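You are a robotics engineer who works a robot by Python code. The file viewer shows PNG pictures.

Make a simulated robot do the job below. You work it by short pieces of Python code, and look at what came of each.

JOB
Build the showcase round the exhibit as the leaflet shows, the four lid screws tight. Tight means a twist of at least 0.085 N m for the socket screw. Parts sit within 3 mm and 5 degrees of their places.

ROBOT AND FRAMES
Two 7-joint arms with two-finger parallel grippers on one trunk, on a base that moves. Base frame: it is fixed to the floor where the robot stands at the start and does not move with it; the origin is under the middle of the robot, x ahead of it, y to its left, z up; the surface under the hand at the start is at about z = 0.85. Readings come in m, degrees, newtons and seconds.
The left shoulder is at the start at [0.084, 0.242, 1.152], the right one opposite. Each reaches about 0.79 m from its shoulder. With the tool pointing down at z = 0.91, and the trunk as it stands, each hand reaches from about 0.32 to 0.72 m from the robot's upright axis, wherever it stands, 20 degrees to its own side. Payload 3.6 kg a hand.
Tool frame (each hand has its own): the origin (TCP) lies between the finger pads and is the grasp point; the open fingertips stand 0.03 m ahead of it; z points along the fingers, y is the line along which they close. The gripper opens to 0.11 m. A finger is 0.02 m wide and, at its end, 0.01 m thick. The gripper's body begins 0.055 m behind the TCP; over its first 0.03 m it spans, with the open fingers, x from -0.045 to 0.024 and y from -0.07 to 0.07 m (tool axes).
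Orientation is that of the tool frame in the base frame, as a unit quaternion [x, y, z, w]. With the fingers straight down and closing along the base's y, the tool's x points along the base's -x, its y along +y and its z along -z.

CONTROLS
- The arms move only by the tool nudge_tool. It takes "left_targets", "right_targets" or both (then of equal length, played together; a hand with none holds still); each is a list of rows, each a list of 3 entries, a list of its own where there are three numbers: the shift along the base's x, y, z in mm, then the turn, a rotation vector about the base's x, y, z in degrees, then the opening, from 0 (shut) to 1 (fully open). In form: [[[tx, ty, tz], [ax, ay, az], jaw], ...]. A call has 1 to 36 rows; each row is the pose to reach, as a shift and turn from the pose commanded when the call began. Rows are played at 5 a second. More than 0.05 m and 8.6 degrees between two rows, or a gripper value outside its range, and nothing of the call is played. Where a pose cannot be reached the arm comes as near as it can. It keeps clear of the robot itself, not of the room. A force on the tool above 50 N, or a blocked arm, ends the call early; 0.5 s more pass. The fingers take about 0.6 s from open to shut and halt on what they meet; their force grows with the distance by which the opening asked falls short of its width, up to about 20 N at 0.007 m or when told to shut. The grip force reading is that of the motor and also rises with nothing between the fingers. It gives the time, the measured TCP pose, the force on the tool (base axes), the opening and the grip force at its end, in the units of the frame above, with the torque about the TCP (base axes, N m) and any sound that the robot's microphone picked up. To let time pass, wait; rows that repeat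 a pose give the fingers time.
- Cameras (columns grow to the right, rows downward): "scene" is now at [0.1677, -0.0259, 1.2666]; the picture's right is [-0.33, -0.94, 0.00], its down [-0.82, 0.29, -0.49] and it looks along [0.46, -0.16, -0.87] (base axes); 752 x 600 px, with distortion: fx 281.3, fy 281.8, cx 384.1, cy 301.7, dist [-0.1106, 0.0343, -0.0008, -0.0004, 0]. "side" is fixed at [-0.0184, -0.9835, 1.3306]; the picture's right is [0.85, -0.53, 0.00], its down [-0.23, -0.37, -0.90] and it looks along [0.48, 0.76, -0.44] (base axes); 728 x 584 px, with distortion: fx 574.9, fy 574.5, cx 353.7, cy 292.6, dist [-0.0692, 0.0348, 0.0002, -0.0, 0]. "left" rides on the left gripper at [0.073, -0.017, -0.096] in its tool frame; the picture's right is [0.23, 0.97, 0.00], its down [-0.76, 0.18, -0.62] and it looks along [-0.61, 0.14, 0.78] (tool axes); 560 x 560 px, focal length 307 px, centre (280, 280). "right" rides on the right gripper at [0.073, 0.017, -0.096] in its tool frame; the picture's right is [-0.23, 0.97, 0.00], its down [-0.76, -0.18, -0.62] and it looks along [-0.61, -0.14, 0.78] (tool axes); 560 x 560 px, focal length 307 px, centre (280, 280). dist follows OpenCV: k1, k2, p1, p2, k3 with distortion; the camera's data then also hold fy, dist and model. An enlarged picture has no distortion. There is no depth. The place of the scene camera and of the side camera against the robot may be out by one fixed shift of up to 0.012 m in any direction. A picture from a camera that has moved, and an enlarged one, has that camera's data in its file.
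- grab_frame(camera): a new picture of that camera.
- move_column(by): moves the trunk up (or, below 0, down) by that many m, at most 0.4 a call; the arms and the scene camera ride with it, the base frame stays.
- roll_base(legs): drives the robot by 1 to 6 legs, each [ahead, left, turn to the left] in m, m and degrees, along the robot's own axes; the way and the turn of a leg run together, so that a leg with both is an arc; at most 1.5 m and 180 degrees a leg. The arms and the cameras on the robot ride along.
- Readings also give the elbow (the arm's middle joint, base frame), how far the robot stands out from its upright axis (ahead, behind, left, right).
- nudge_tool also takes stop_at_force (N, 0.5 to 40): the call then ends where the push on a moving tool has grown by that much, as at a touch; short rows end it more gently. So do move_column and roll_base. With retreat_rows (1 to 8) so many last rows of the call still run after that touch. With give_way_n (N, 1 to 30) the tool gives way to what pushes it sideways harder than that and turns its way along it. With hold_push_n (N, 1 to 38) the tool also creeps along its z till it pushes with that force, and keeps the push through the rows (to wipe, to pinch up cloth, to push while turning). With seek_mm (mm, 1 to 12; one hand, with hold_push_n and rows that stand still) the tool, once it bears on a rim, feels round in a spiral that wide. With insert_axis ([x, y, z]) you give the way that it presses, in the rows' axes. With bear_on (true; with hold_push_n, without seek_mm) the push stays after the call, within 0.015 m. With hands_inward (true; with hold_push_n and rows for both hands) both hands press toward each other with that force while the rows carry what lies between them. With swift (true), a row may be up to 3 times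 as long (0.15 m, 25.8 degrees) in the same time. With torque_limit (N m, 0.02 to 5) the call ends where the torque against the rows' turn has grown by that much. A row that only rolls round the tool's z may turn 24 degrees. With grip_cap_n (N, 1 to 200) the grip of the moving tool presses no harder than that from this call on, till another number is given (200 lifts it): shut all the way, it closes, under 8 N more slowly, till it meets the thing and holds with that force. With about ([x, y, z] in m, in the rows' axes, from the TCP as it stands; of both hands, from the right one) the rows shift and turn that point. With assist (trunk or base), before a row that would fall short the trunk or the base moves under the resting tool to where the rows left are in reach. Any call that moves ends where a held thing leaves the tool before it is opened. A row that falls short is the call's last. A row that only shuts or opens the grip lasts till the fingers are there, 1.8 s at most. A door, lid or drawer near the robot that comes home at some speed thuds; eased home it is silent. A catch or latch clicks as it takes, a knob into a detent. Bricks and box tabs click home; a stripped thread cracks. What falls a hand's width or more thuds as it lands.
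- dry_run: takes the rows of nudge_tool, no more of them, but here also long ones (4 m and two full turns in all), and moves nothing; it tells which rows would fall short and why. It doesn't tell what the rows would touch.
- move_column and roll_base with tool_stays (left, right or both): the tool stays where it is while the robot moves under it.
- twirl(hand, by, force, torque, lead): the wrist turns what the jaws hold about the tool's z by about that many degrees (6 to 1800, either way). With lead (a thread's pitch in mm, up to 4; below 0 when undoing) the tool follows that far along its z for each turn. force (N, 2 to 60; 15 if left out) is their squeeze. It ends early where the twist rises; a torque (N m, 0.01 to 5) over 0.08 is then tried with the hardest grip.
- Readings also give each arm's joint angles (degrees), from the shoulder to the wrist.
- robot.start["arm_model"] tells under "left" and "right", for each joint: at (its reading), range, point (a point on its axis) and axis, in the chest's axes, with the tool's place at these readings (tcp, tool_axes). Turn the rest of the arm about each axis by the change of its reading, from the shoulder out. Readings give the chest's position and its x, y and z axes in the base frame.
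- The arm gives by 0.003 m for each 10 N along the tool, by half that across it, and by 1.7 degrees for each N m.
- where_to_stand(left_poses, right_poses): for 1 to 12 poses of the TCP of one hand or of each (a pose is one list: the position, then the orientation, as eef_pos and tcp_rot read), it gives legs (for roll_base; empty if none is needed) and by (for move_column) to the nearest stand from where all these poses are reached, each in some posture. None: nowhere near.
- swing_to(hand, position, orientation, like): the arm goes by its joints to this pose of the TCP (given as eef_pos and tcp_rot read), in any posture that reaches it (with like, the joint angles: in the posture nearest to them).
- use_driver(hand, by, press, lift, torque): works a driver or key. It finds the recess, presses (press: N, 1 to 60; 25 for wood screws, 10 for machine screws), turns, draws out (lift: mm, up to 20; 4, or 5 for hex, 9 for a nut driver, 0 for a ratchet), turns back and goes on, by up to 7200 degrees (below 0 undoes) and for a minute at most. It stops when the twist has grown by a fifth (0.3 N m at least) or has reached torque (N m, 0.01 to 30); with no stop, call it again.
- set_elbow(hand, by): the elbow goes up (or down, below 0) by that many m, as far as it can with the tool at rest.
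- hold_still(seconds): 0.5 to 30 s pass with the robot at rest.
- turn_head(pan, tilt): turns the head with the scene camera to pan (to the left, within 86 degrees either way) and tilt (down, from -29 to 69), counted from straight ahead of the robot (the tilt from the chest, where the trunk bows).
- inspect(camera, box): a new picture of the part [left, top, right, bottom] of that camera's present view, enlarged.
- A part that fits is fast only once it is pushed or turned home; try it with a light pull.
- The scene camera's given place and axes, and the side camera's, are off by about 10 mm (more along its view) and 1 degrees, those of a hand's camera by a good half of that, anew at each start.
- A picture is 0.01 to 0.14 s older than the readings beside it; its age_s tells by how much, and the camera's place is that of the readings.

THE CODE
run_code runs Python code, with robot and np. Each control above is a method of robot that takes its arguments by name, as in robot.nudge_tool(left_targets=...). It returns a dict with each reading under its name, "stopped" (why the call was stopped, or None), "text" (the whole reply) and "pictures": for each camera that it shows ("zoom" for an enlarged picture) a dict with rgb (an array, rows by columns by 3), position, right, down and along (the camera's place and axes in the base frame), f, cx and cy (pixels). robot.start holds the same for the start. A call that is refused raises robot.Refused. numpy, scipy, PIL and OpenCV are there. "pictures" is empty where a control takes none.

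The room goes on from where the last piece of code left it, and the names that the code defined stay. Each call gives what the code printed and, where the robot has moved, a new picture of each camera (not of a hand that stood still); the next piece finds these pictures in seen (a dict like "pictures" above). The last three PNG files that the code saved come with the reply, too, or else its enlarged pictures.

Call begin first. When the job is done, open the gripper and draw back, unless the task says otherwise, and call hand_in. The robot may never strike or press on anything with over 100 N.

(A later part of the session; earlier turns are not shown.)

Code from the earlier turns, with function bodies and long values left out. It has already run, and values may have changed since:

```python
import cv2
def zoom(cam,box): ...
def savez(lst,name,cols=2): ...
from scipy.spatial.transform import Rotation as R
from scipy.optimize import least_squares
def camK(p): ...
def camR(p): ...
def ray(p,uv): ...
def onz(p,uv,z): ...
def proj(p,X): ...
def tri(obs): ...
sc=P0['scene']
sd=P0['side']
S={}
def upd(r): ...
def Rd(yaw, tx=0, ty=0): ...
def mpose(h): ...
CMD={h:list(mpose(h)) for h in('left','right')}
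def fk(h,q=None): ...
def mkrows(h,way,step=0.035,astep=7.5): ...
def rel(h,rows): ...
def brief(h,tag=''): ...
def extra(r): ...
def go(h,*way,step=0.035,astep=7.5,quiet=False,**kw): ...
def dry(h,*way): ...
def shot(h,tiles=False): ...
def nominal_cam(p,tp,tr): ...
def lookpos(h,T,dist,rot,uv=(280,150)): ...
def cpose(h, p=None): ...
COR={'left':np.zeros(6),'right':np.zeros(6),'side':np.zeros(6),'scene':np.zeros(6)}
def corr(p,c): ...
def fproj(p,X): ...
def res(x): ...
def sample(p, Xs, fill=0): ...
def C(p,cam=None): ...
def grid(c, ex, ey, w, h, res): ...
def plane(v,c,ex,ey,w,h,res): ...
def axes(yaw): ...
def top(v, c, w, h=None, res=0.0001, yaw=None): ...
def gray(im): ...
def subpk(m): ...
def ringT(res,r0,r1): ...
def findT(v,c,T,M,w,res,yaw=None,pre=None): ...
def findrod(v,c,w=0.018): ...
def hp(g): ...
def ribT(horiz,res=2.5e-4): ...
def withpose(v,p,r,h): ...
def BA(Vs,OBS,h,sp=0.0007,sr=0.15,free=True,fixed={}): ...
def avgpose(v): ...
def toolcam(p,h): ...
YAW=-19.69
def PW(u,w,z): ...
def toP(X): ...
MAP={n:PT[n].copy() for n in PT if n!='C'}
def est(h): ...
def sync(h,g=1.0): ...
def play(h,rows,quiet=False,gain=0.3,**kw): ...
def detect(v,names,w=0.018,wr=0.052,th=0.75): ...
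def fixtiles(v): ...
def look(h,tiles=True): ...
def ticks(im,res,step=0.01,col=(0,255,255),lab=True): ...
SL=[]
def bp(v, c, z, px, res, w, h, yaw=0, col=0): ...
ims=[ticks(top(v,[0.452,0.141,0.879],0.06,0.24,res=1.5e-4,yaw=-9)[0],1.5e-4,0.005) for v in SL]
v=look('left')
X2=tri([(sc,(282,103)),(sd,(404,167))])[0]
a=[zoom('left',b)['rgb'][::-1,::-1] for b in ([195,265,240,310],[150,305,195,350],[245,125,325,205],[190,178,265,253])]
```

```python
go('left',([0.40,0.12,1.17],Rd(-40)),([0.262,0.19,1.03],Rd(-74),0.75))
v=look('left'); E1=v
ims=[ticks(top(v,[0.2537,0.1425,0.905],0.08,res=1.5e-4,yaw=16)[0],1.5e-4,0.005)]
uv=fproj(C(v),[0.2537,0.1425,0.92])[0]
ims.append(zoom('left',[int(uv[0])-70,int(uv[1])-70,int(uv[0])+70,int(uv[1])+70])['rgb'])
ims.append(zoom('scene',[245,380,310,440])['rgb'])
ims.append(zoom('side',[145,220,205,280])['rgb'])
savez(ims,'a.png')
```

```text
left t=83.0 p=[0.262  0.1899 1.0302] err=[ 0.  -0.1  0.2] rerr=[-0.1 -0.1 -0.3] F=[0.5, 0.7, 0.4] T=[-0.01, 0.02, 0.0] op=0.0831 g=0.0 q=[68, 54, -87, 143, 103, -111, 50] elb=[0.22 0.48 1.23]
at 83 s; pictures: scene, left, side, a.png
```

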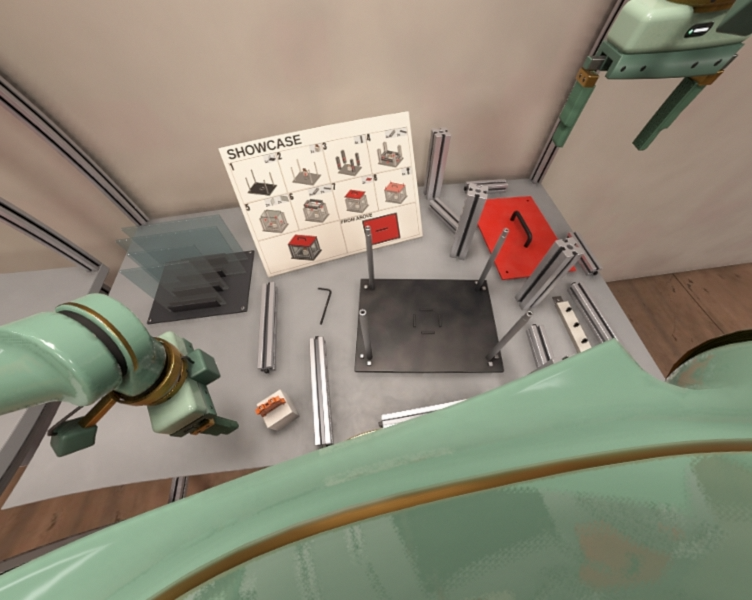

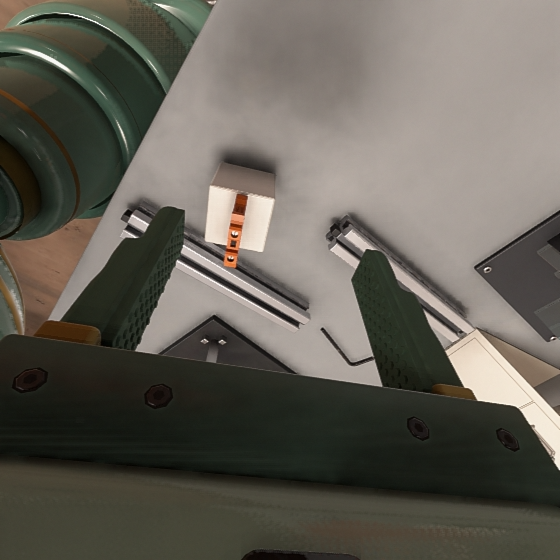

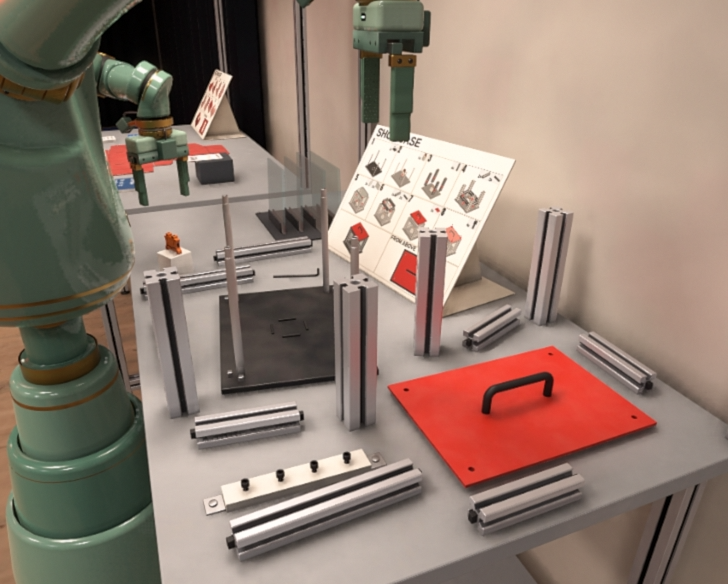

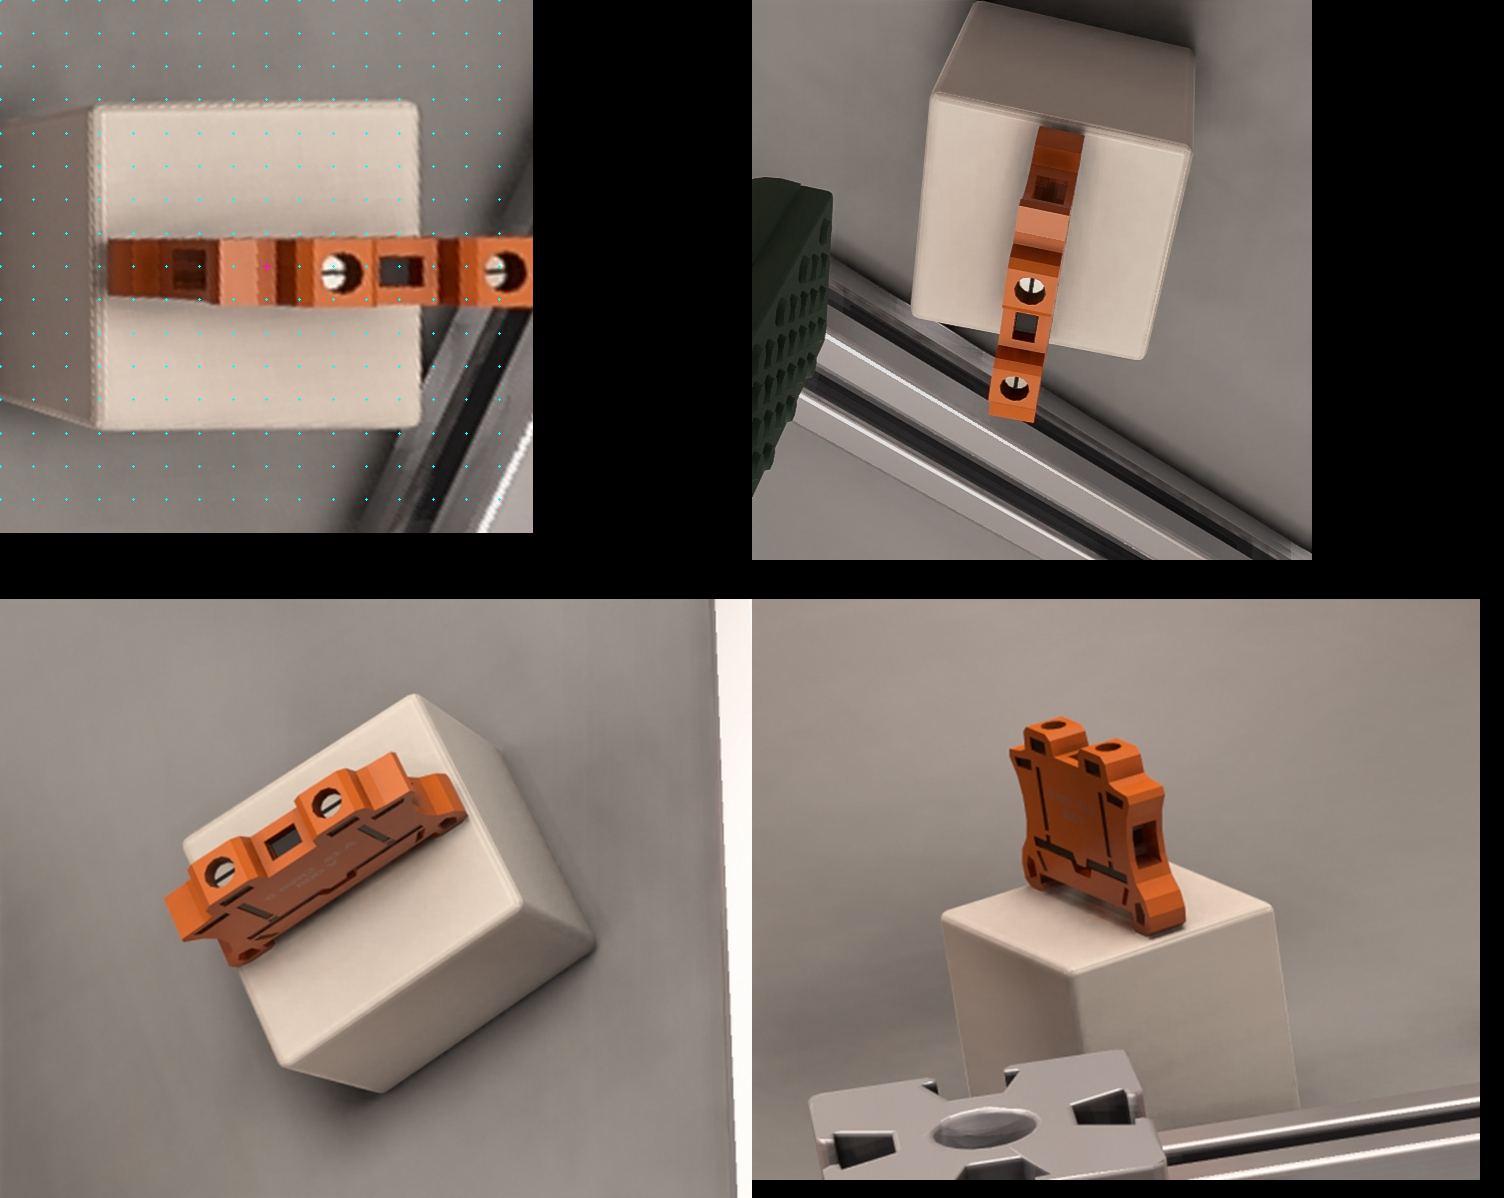

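```python
EX=np.array([0.2535,0.1433,0.904])
go('left',([0.29,0.16,1.04],Rd(-74)),([0.29,0.16,1.04],Rd(-164)),([0.29,0.16,1.04],Rd(-254)),([EX[0],EX[1],0.99],Rd(-254)))
v=look('left')
savez([ticks(top(v,EX,0.08,res=1.5e-4,yaw=16)[0],1.5e-4,0.005)],'a.png',1)
```

```text
left t=89.7 p=[0.2518 0.1435 0.9912] err=[-1.7  0.2  1.2] rerr=[0.2 0.3 0.3] F=[1.2, -0.6, -0.1] T=[0.0, 0.0, 0.03] op=0.0831 g=0.1 q=[42, 40, -70, 138, 102, -134, -118] elb=[0.21 0.42 1.12]
at 90 s; pictures: scene, left, side, a.png
```

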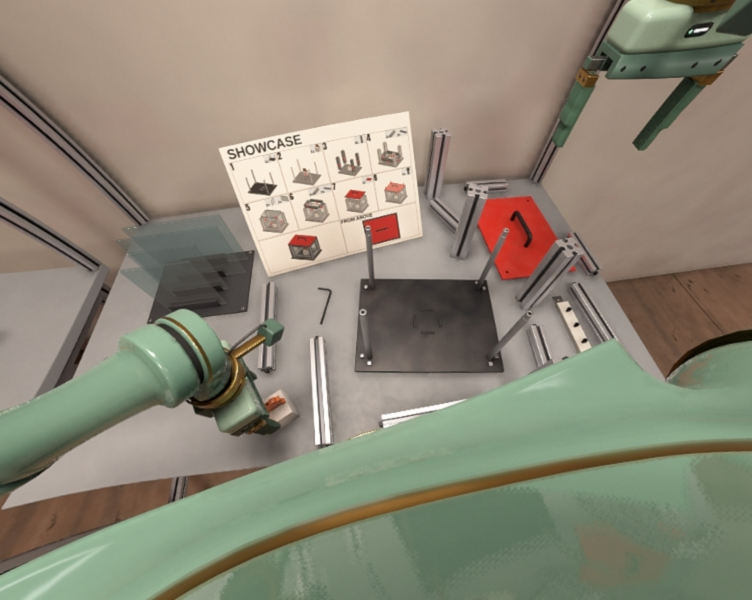

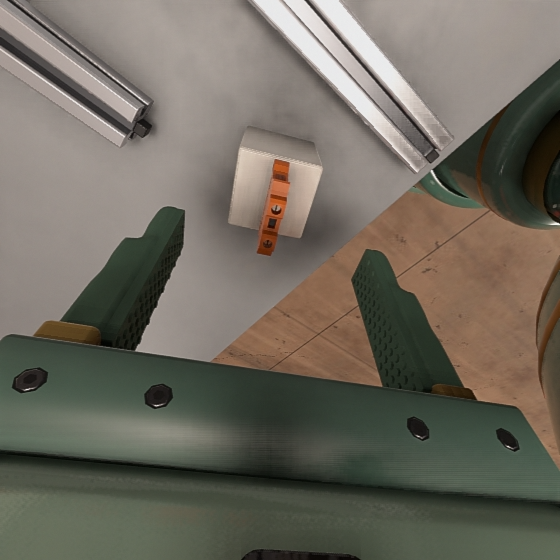

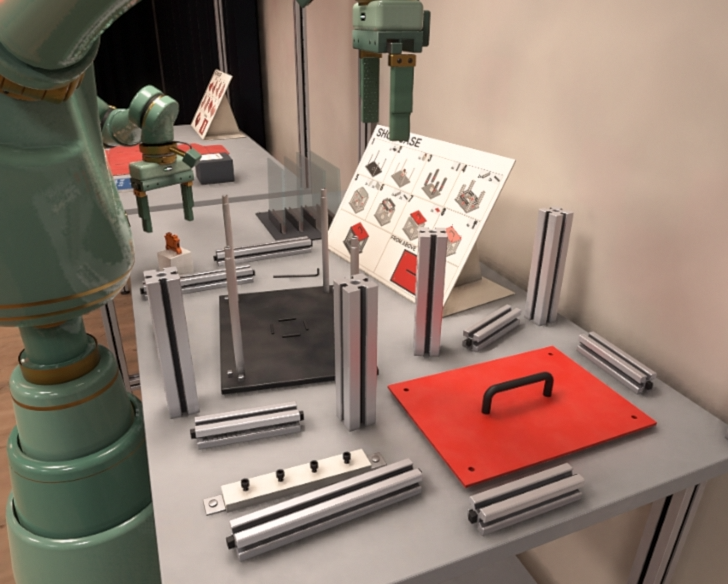

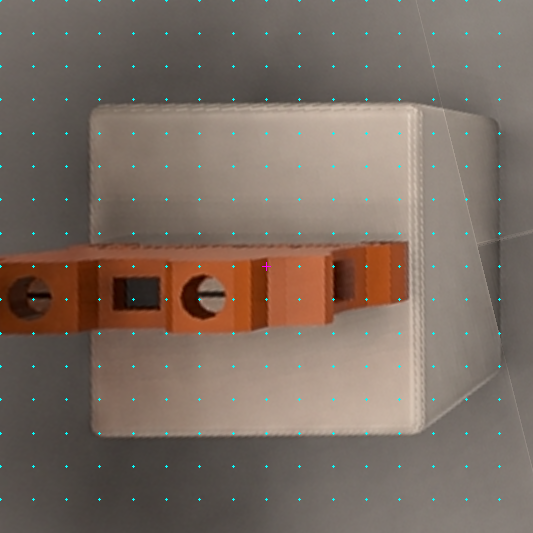

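```python
def grip(h,j=0.0,n=3,**kw): return go(h,*[(None,None,j)]*n,gain=0,**kw)
def dz(h,d,**kw): return go(h,(CMD[h][0]+[0,0,d],),**kw)
def dmove(h,d,**kw): return go(h,(CMD[h][0]+np.array(d),),**kw)
EX=np.array([0.2527,0.1444,0.904])
go('left',([EX[0],EX[1],0.96],Rd(-254),0.68),step=0.02)
r=go('left',([EX[0],EX[1],0.908],Rd(-254)),step=0.01,stop_at_force=4)
if not r['bad']:
    grip('left'); dz('left',0.03,step=0.01)
def toolview(h,v): 
    # the same picture with the camera in the tool's frame
    return fixtiles(withpose(dict(v),np.zeros(3),R.identity(),h))
v=look('left'); t=toolview('left',v)
savez([ticks(plane(t,[0,0,0.004],[0,1,0],[-1,0,0],0.08,0.08,1.5e-4)[0],1.5e-4,0.005),ticks(plane(t,[0.025,0,0.03],[0,1,0],[0,0,-1],0.08,0.08,1.5e-4)[0],1.5e-4,0.005)],'a.png',2)
```

```text
left t=90.6 p=[0.2528 0.1437 0.96  ] err=[ 0.1 -0.7  0. ] rerr=[ 0.1 -0.1 -0.2] F=[-0.4, 0.2, 0.6] T=[0.0, 0.01, -0.02] op=0.075 g=0.0 q=[36, 40, -69, 135, 93, -131, -126] elb=[0.19 0.42 1.1 ]
left t=93.0 p=[0.2535 0.1431 0.9071] err=[ 0.8 -1.3 -0.9] rerr=[ 0.1 -0.1 -0.2] F=[-0.8, -0.3, 0.4] T=[0.03, -0.02, 0.01] op=0.075 g=0.0 q=[27, 39, -67, 128, 79, -122, -138] elb=[0.16 0.42 1.08]
left t=94.0 p=[0.2533 0.143  0.9069] err=[ 0.6 -1.  -0.9] rerr=[-0.   0.  -0.2] F=[-0.2, 0.1, 0.6] T=[0.03, -0.03, -0.02] op=0.0498 g=19.8 q=[27, 39, -67, 128, 79, -122, -138] elb=[0.16 0.42 1.08]
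left t=95.0 p=[0.2536 0.1456 0.9389] err=[0.9 1.6 1.1] rerr=[-0.   0.  -0.2] F=[-0.1, 0.0, -0.6] T=[0.04, -0.02, -0.02] op=0.0498 g=20.1 q=[31, 39, -67, 132, 87, -128, -132] elb=[0.17 0.42 1.09]
at 95 s; pictures: scene, left, side, a.png
```

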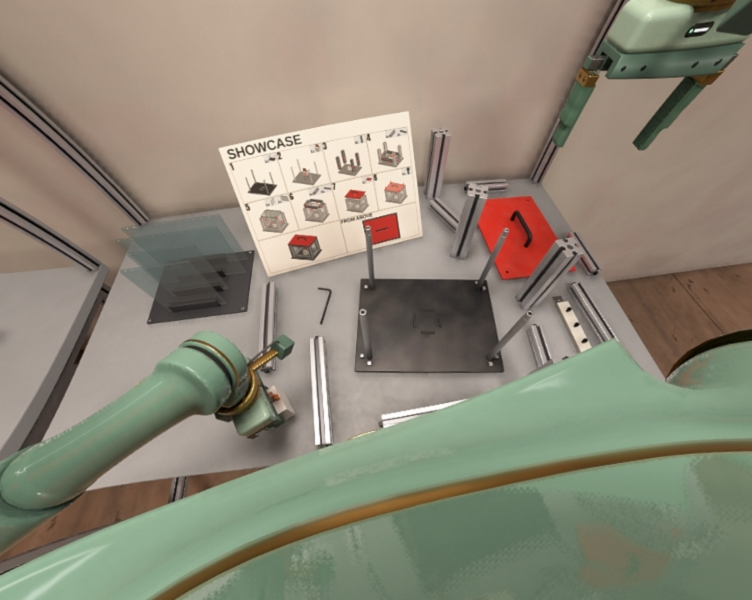

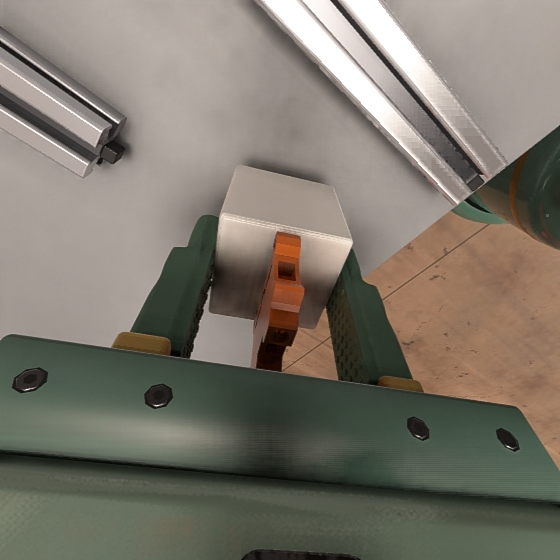

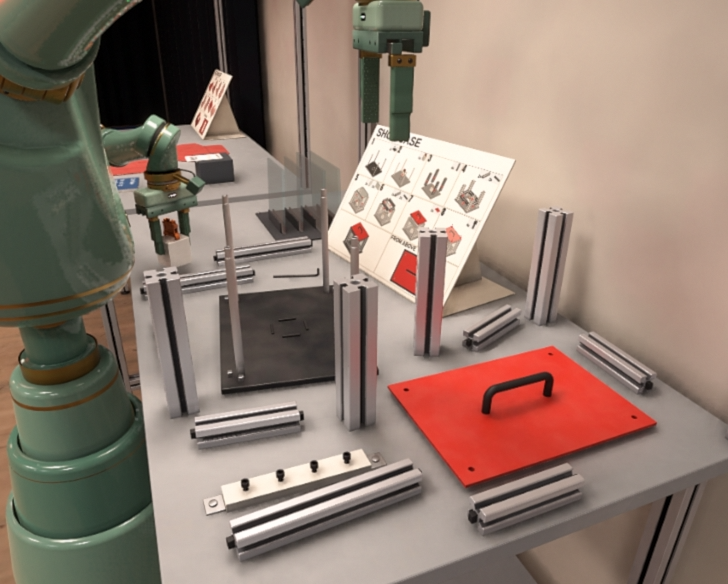

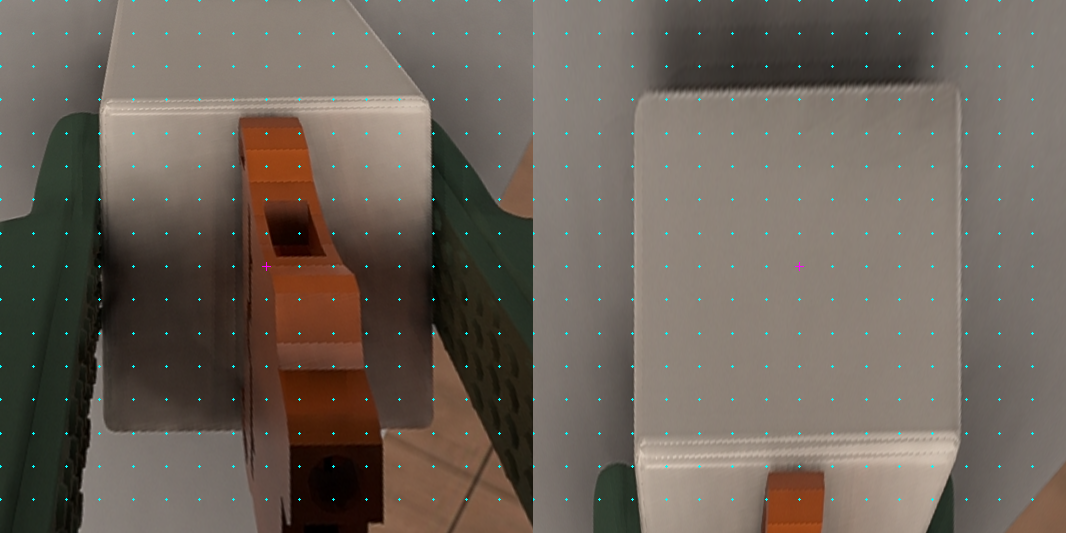

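```python
def roll(legs,**kw):
    r=upd(robot.roll_base(legs=legs,**kw)); extra(r); print('base',S['robot x, y, heading'],'stopped',r['stopped'],'chest',S['chest position'])
    for h in('left','right'): sync(h)
    return r
def column(by,**kw):
    r=upd(robot.move_column(by=by,**kw)); extra(r); print('chest',S['chest position'],'travel',S['trunk travel left (down, up)'],r['stopped'])
    for h in('left','right'): sync(h)
    return r
def elbow(h,by):
    r=upd(robot.set_elbow(hand=h,by=by)); extra(r); brief(h); sync(h,0.5); return r
go('left',([0.27,0.145,1.0],),([0.36,0.13,1.17],Rd(-200)),([0.40,0.1,1.17],Rd(-109.7+22)),step=0.025)
roll([[0,0,-22]])
brief('left'); print(CMD['left'][1].as_euler('ZYX',degrees=True))
```

```text
left t=100.6 p=[0.4018 0.0988 1.1704] err=[ 1.8 -1.2  0.4] rerr=[0.2 0.2 0.1] F=[0.0, 0.4, -1.4] T=[-0.01, -0.01, -0.01] op=0.0498 g=19.5 q=[106, 31, -96, 110, 133, -105, 24] elb=[0.32 0.38 1.37]
base [0.0006, -0.0024, -21.9] stopped None chest [0.0187, -0.0079, 1.3165]
left t=102.3 p=[ 0.4087 -0.0562  1.1706] err=[-0.5  0.2  0.5] rerr=[-0.  0.  0.] F=[0.3, -0.3, -1.8] T=[-0.01, -0.04, 0.0] op=0.0498 g=20.3 q=[105, 31, -96, 110, 133, -105, 24] elb=[0.44 0.23 1.37]
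[  70.2908   -0.1774 -179.8222]
at 102 s; pictures: scene, right, left, side
```

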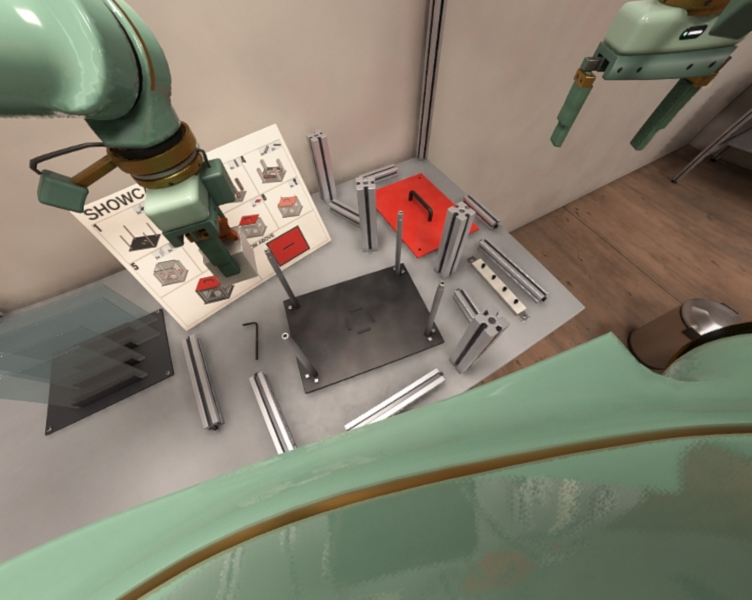

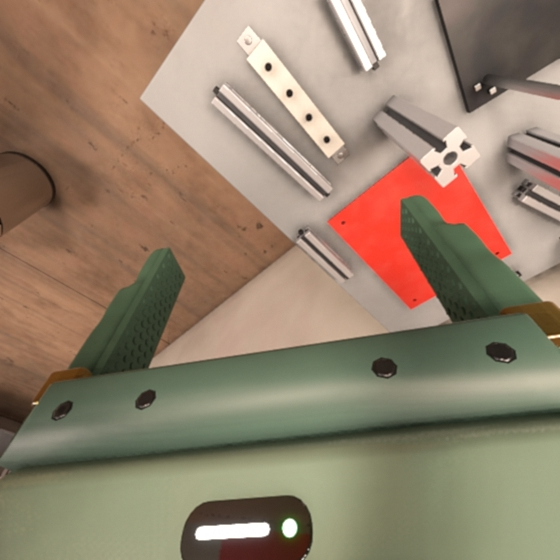

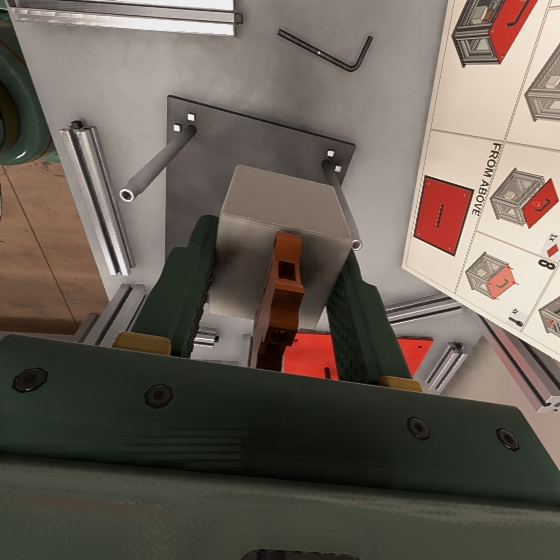

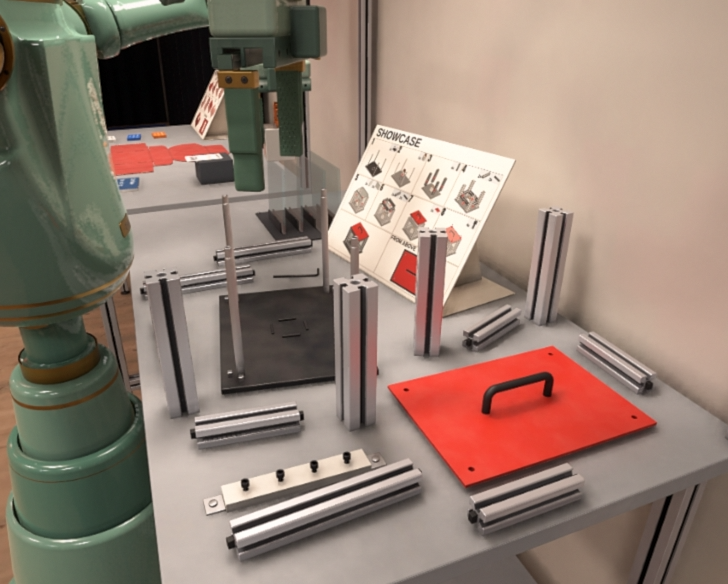

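```python
v=look('left'); vr=look('right')
for n in('NL','FL'):
    X,s,ok=findrod(v,MAP[n],0.024); print(n,(X-MAP[n])*1000,s,ok)
dmove('left',[-0.01,-0.02,0])
SD=shot('side')
def zat(cam,X,half,p=None):
    p=p or dict(robot.grab_frame(camera=cam)['pictures'][cam]); uv=proj(corr(p,COR[cam]),X)[0]; H,Wd=p['rgb'].shape[:2]
    hx=int(half); hy=int(round(half*H/Wd)); x=int(np.clip(uv[0],hx,Wd-hx)); y=int(np.clip(uv[1],hy,H-hy))
    z=dict(zoom(cam,[x-hx,y-hy,x+hx,y+hy])); z['cam']=cam
    for k in('position','right','down','along'): z[k]=p[k]
    return z
ZS={n:zat('side',MAP[n],61) for n in('NL','NR','FL','FR','rN')}
ZS['stud']=zat('side',PW(-0.085,-0.125,0.866),61)
ims=[]
for n,z in ZS.items():
    im=z['rgb'].copy()
    for X in list(MAP.values()): cv2.drawMarker(im,tuple(int(a) for a in fproj(z,X)[0]),(0,255,255),cv2.MARKER_CROSS,9,1)
    ims.append(im)
savez(ims,'a.png',2)
```

```text
NL [-0.2293 -0.0809  0.    ] 0.85267454 1.0
FL [-0.3068  0.1443  0.    ] 0.72537565 1.0
left t=103.0 p=[ 0.3992 -0.0761  1.1711] err=[0.  0.3 1. ] rerr=[-0.1 -0.1  0.1] F=[-0.4, 0.1, -1.8] T=[0.03, 0.02, -0.01] op=0.0498 g=20.0 q=[106, 27, -96, 109, 133, -104, 26] elb=[0.43 0.21 1.37]
at 103 s; pictures: scene, left, side, a.png
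```

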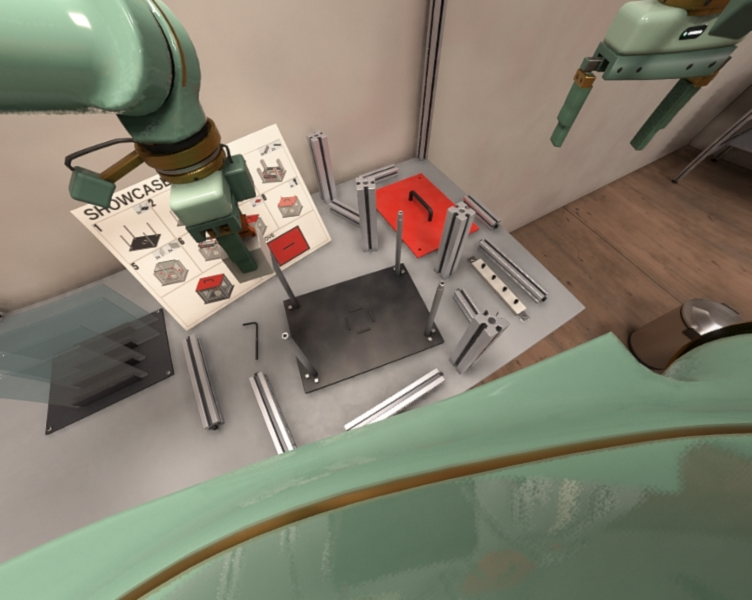

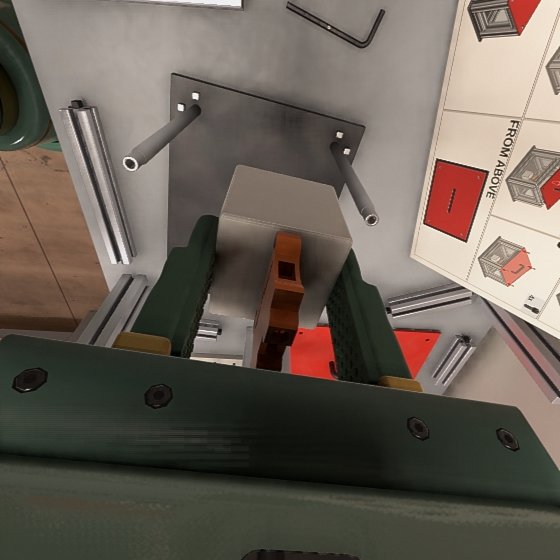

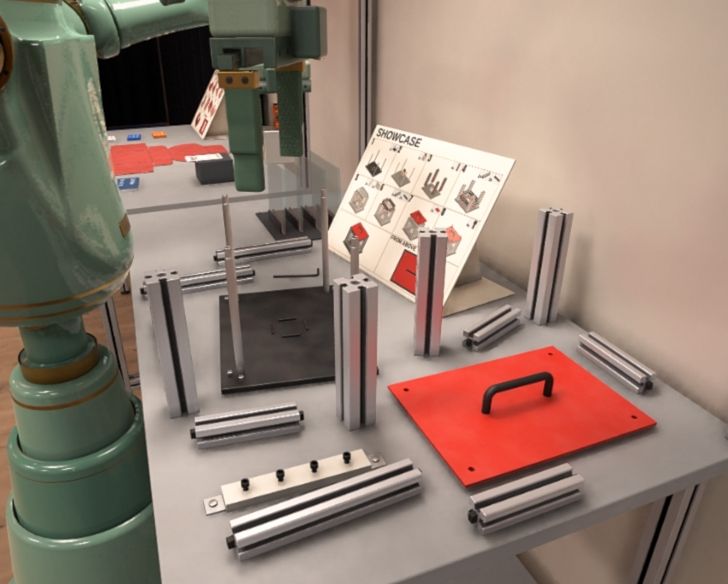

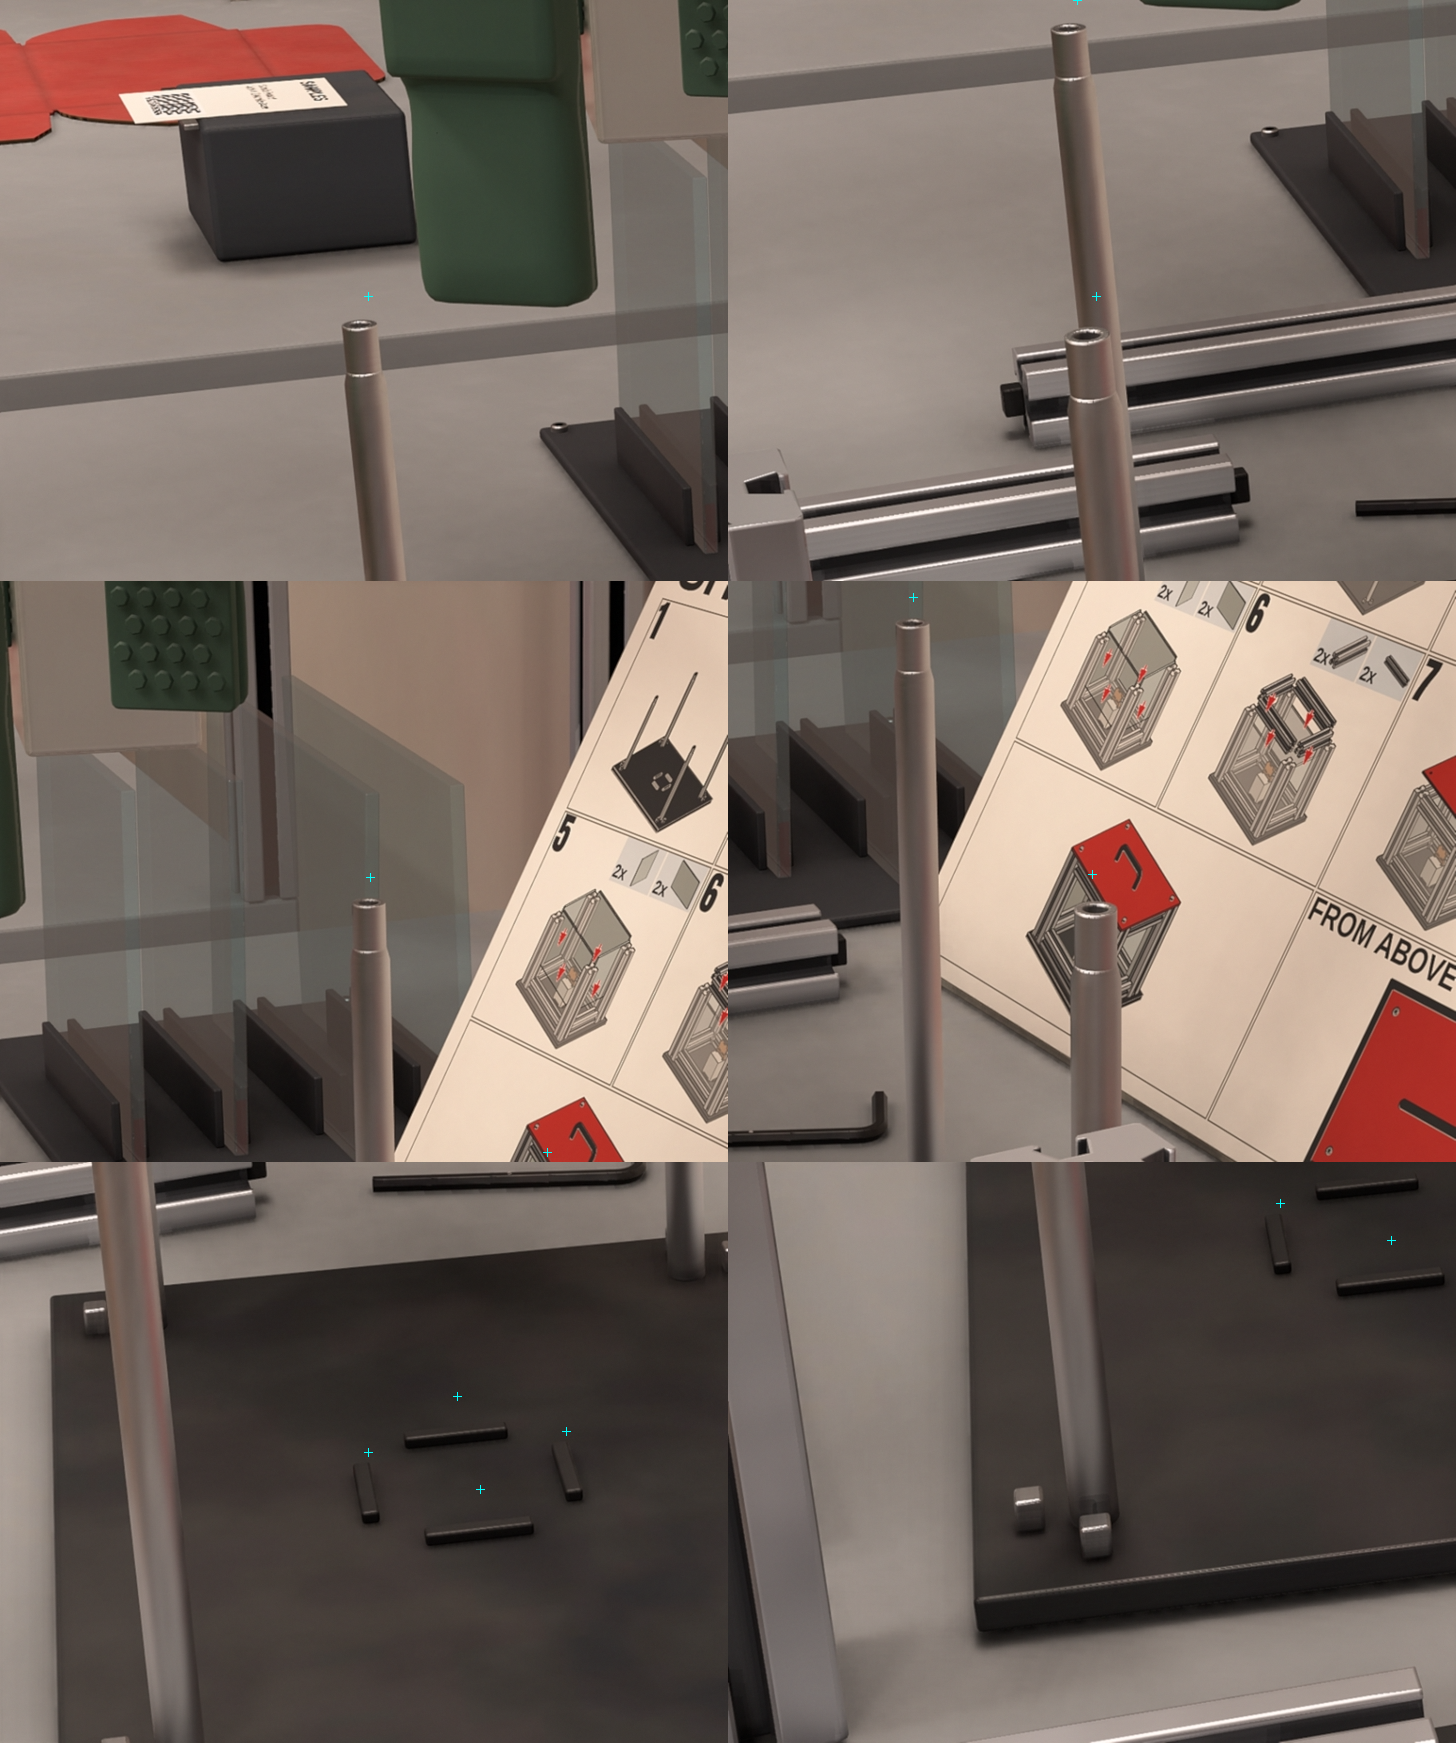

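```python
ob=[('NL',MAP['NL'],(359.5,325.5)),('NR',MAP['NR'],(357.5,335.5)),('FL',MAP['FL'],(369,322.5)),('FR',MAP['FR'],(368,327.5)),('rN',MAP['rN'],(366,326)),('rN',MAP['rF'],(567,304)),('rN',MAP['rL'],(456,269)),('rN',MAP['rR'],(479,364))]
def f(x):
    o=[fproj(corr(ZS[n],x[:6]),X)[0]-np.array(uv)-0.5 for n,X,uv in ob]
    o+=[fproj(corr(ZS['stud'],x[:6]),X)[0]-np.array(uv)-0.5 for X,uv in[(PW(-0.101,-0.125,x[6]),(300,332)),(PW(-0.085,-0.141,x[6]),(367,360))]]
    return np.ravel(o)
s=least_squares(f,np.r_[np.zeros(6),0.868]); print(s.fun.round(1),s.x); COR['side']=s.x[:6]
def segd(a,b,c,d):
    t=np.linspace(0,1,25)[:,None]; A=a+(b-a)*t; B=c+(d-c)*t
    return np.min(np.linalg.norm(A[:,None]-B[None],axis=2))
OBST={n:(MAP[n]*[1,1,0]+[0,0,.86],MAP[n],0.006) for n in('NL','NR','FL','FR')}
def clear(h):
    P,_=fk(h); o={}
    for n,(a,b,r) in OBST.items():
        o[n]=round(1000*(min(segd(P[1],P[3],a,b)-0.06,segd(P[3],P[5],a,b)-0.05,segd(P[5],P[6],a,b)-0.045)-r))
    print('arm clearance mm',o)
YE=YAW-90
go('left',(PW(0,0,1.17),Rd(YE)),step=0.02)
go('left',(PW(0,0,1.02),Rd(YE)),step=0.02); clear('left')
go('left',(PW(0,0,0.96),Rd(YE)),step=0.015,stop_at_force=5); clear('left')
```

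```text
[ 0.7 -1.1  1.8 -0.2 -0.6 -1.3 -2.1 -0.2  0.5  0.6 -0.2  1.1 -0.1  0.3  0.1  0.7 -0.9  0.1  0.7 -0.1] [-0.0002 -0.0081  0.0109  0.0013 -0.0006  0.0038  0.8699]
left t=104.9 p=[ 0.3433 -0.1984  1.1703] err=[0.4 1.  0.3] rerr=[0.2 0.1 0.1] F=[-0.3, 0.4, -1.8] T=[0.02, -0.01, -0.01] op=0.0498 g=19.5 q=[106, 3, -96, 90, 135, -102, 30] elb=[0.41 0.08 1.38]
left t=107.1 p=[ 0.3447 -0.2006  1.0206] err=[ 1.8 -1.2  0.6] rerr=[ 0.  -0.3  0.1] F=[-0.4, -0.3, -1.1] T=[0.02, -0.02, 0.01] op=0.0498 g=20.5 q=[88, 1, -104, 88, 112, -91, 27] elb=[0.41 0.08 1.28]
arm clearance mm {'NL': 128, 'NR': 126, 'FL': 129, 'FR': 127}
left t=110.0 p=[ 0.3427 -0.2004  0.9616] err=[-0.2 -1.   1.6] rerr=[-0.1 -0.1 -0.1] F=[-0.2, -0.7, -1.4] T=[-0.03, 0.01, -0.02] op=0.0498 g=19.9 q=[81, 0, -106, 82, 104, -87, 23] elb=[0.4  0.07 1.24]
arm clearance mm {'NL': 89, 'NR': 103, 'FL': 103, 'FR': 103}
at 110 s; pictures: scene, left, side
```

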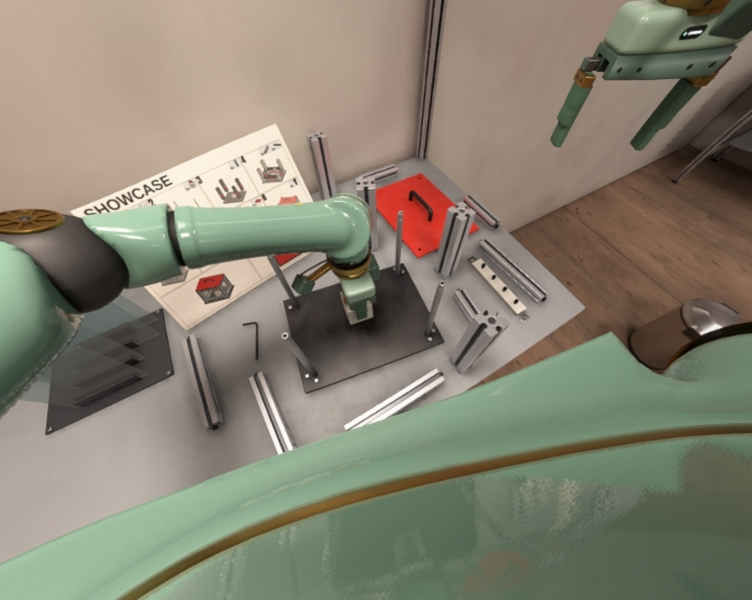

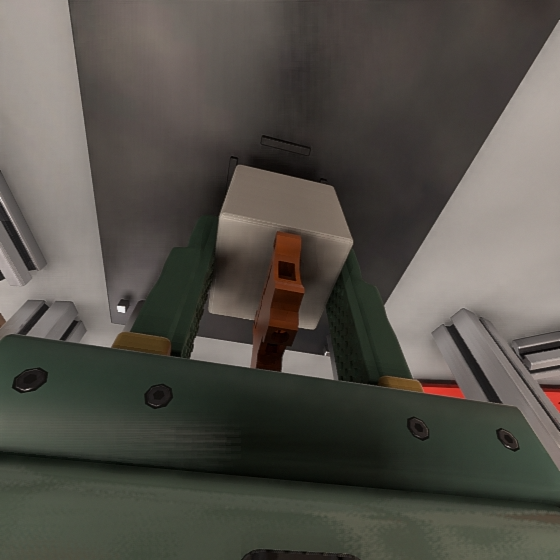

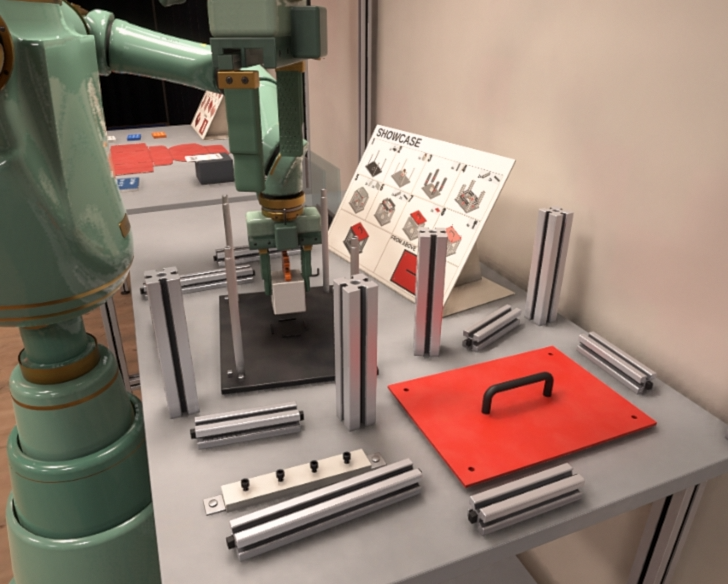

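```python
go('left',(PW(0,0,0.9265),Rd(YE)),step=0.01,stop_at_force=4); clear('left')
v=look('left',False); v['tiles']=[zat('left',PW(0,0.025,0.865),70,v)]
a=ticks(top(v,PW(0,0.02,0.8645),0.08,res=1.25e-4)[0],1.25e-4,0.005)
b=ticks(top(v,PW(0,0.02,0.869),0.08,res=1.25e-4)[0],1.25e-4,0.005)
z=zat('side',PW(0,0,0.88),61)
savez([a,b,z],'a.png',2)
```

```text
left t=111.7 p=[ 0.3415 -0.1991  0.9245] err=[-1.4  0.3 -2. ] rerr=[ 0.1 -0.2  0.2] F=[-1.6, -0.5, -0.7] T=[0.0, -0.03, -0.01] op=0.0498 g=20.0 q=[77, -1, -107, 78, 100, -84, 21] elb=[0.39 0.07 1.22]
arm clearance mm {'NL': 63, 'NR': 99, 'FL': 83, 'FR': 99}
at 112 s; pictures: scene, left, side, a.png
```

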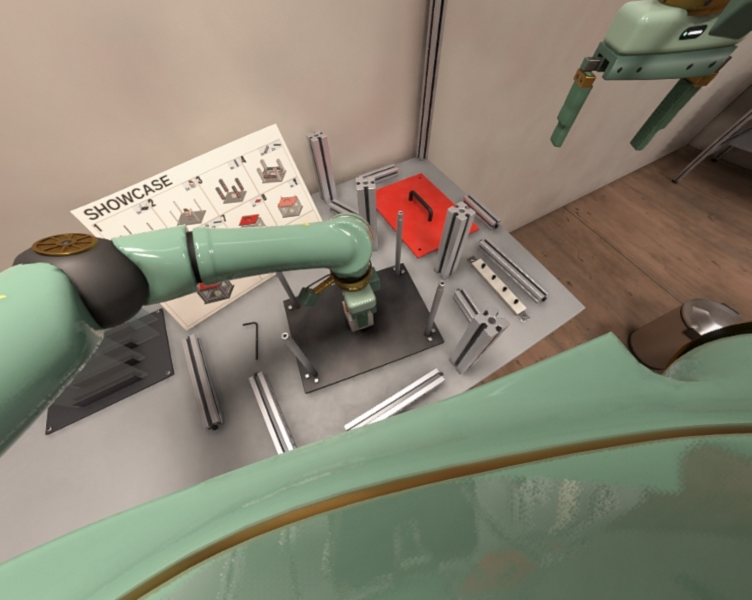

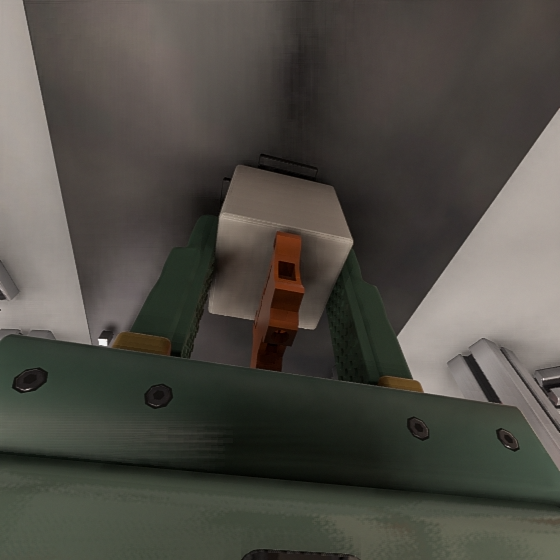

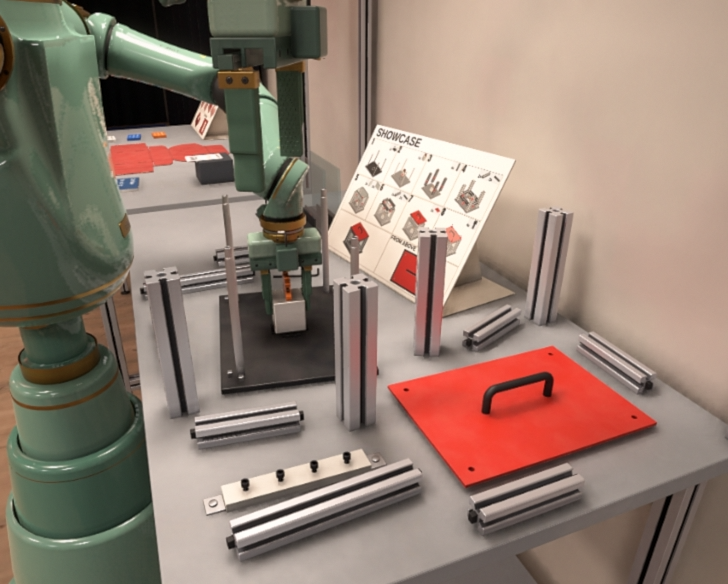

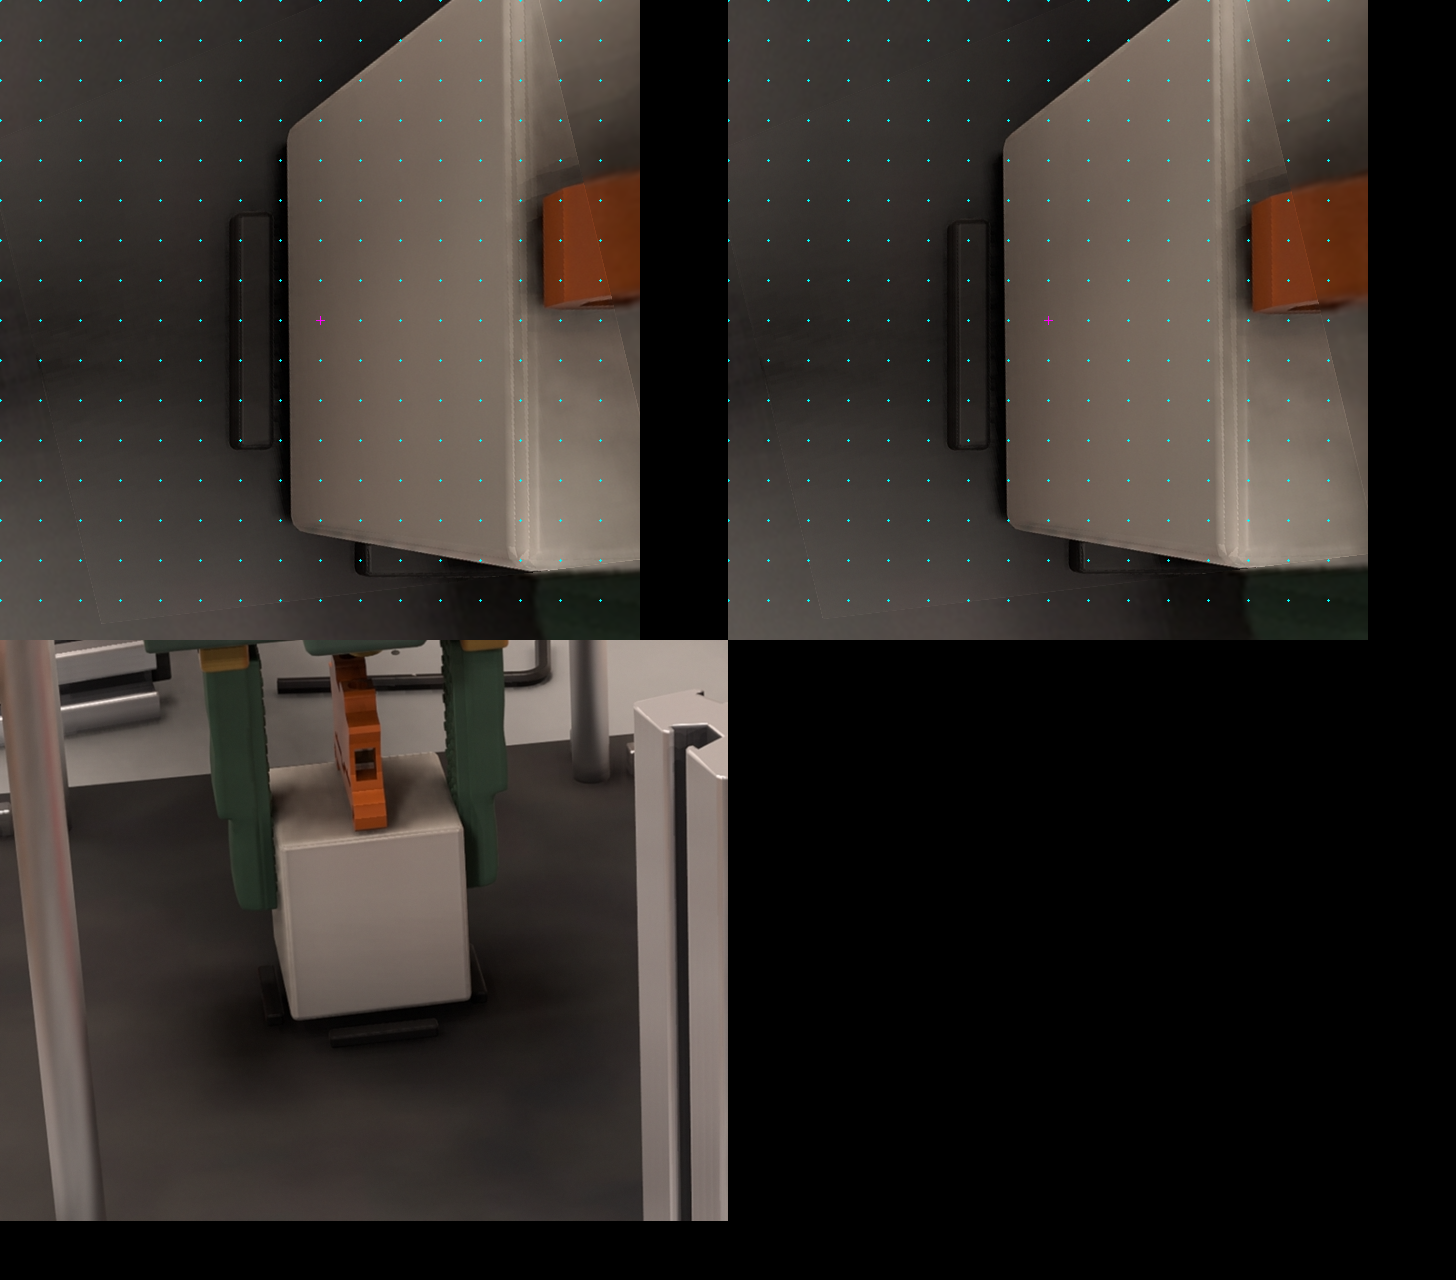

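```python
r=dz('left',-0.011,step=0.001,stop_at_force=4)
print(est('left')[0])
z=zat('side',PW(0,0,0.88),61); z2=zoom('left',[210,120,360,270]); savez([z,z2],'a.png')
```

```text
>> stopped in row 9 (left hand): the force on the tool changed by as much as was asked; the commanded pose now lies on the row's line, as far along as the tool got
STOP left t=114.1 p=[ 0.3426 -0.1993  0.9204] err=[ 0.1  0.  -5.5] rerr=[ 0. -0.  0.] F=[0.6, -0.6, -1.6] T=[-0.02, -0.03, 0.01] op=0.0498 g=19.9 q=[76, -1, -107, 77, 100, -83, 20] elb=[0.38 0.07 1.21]
[ 0.3427 -0.1994  0.92  ]
at 114 s; pictures: scene, left, side, a.png
```

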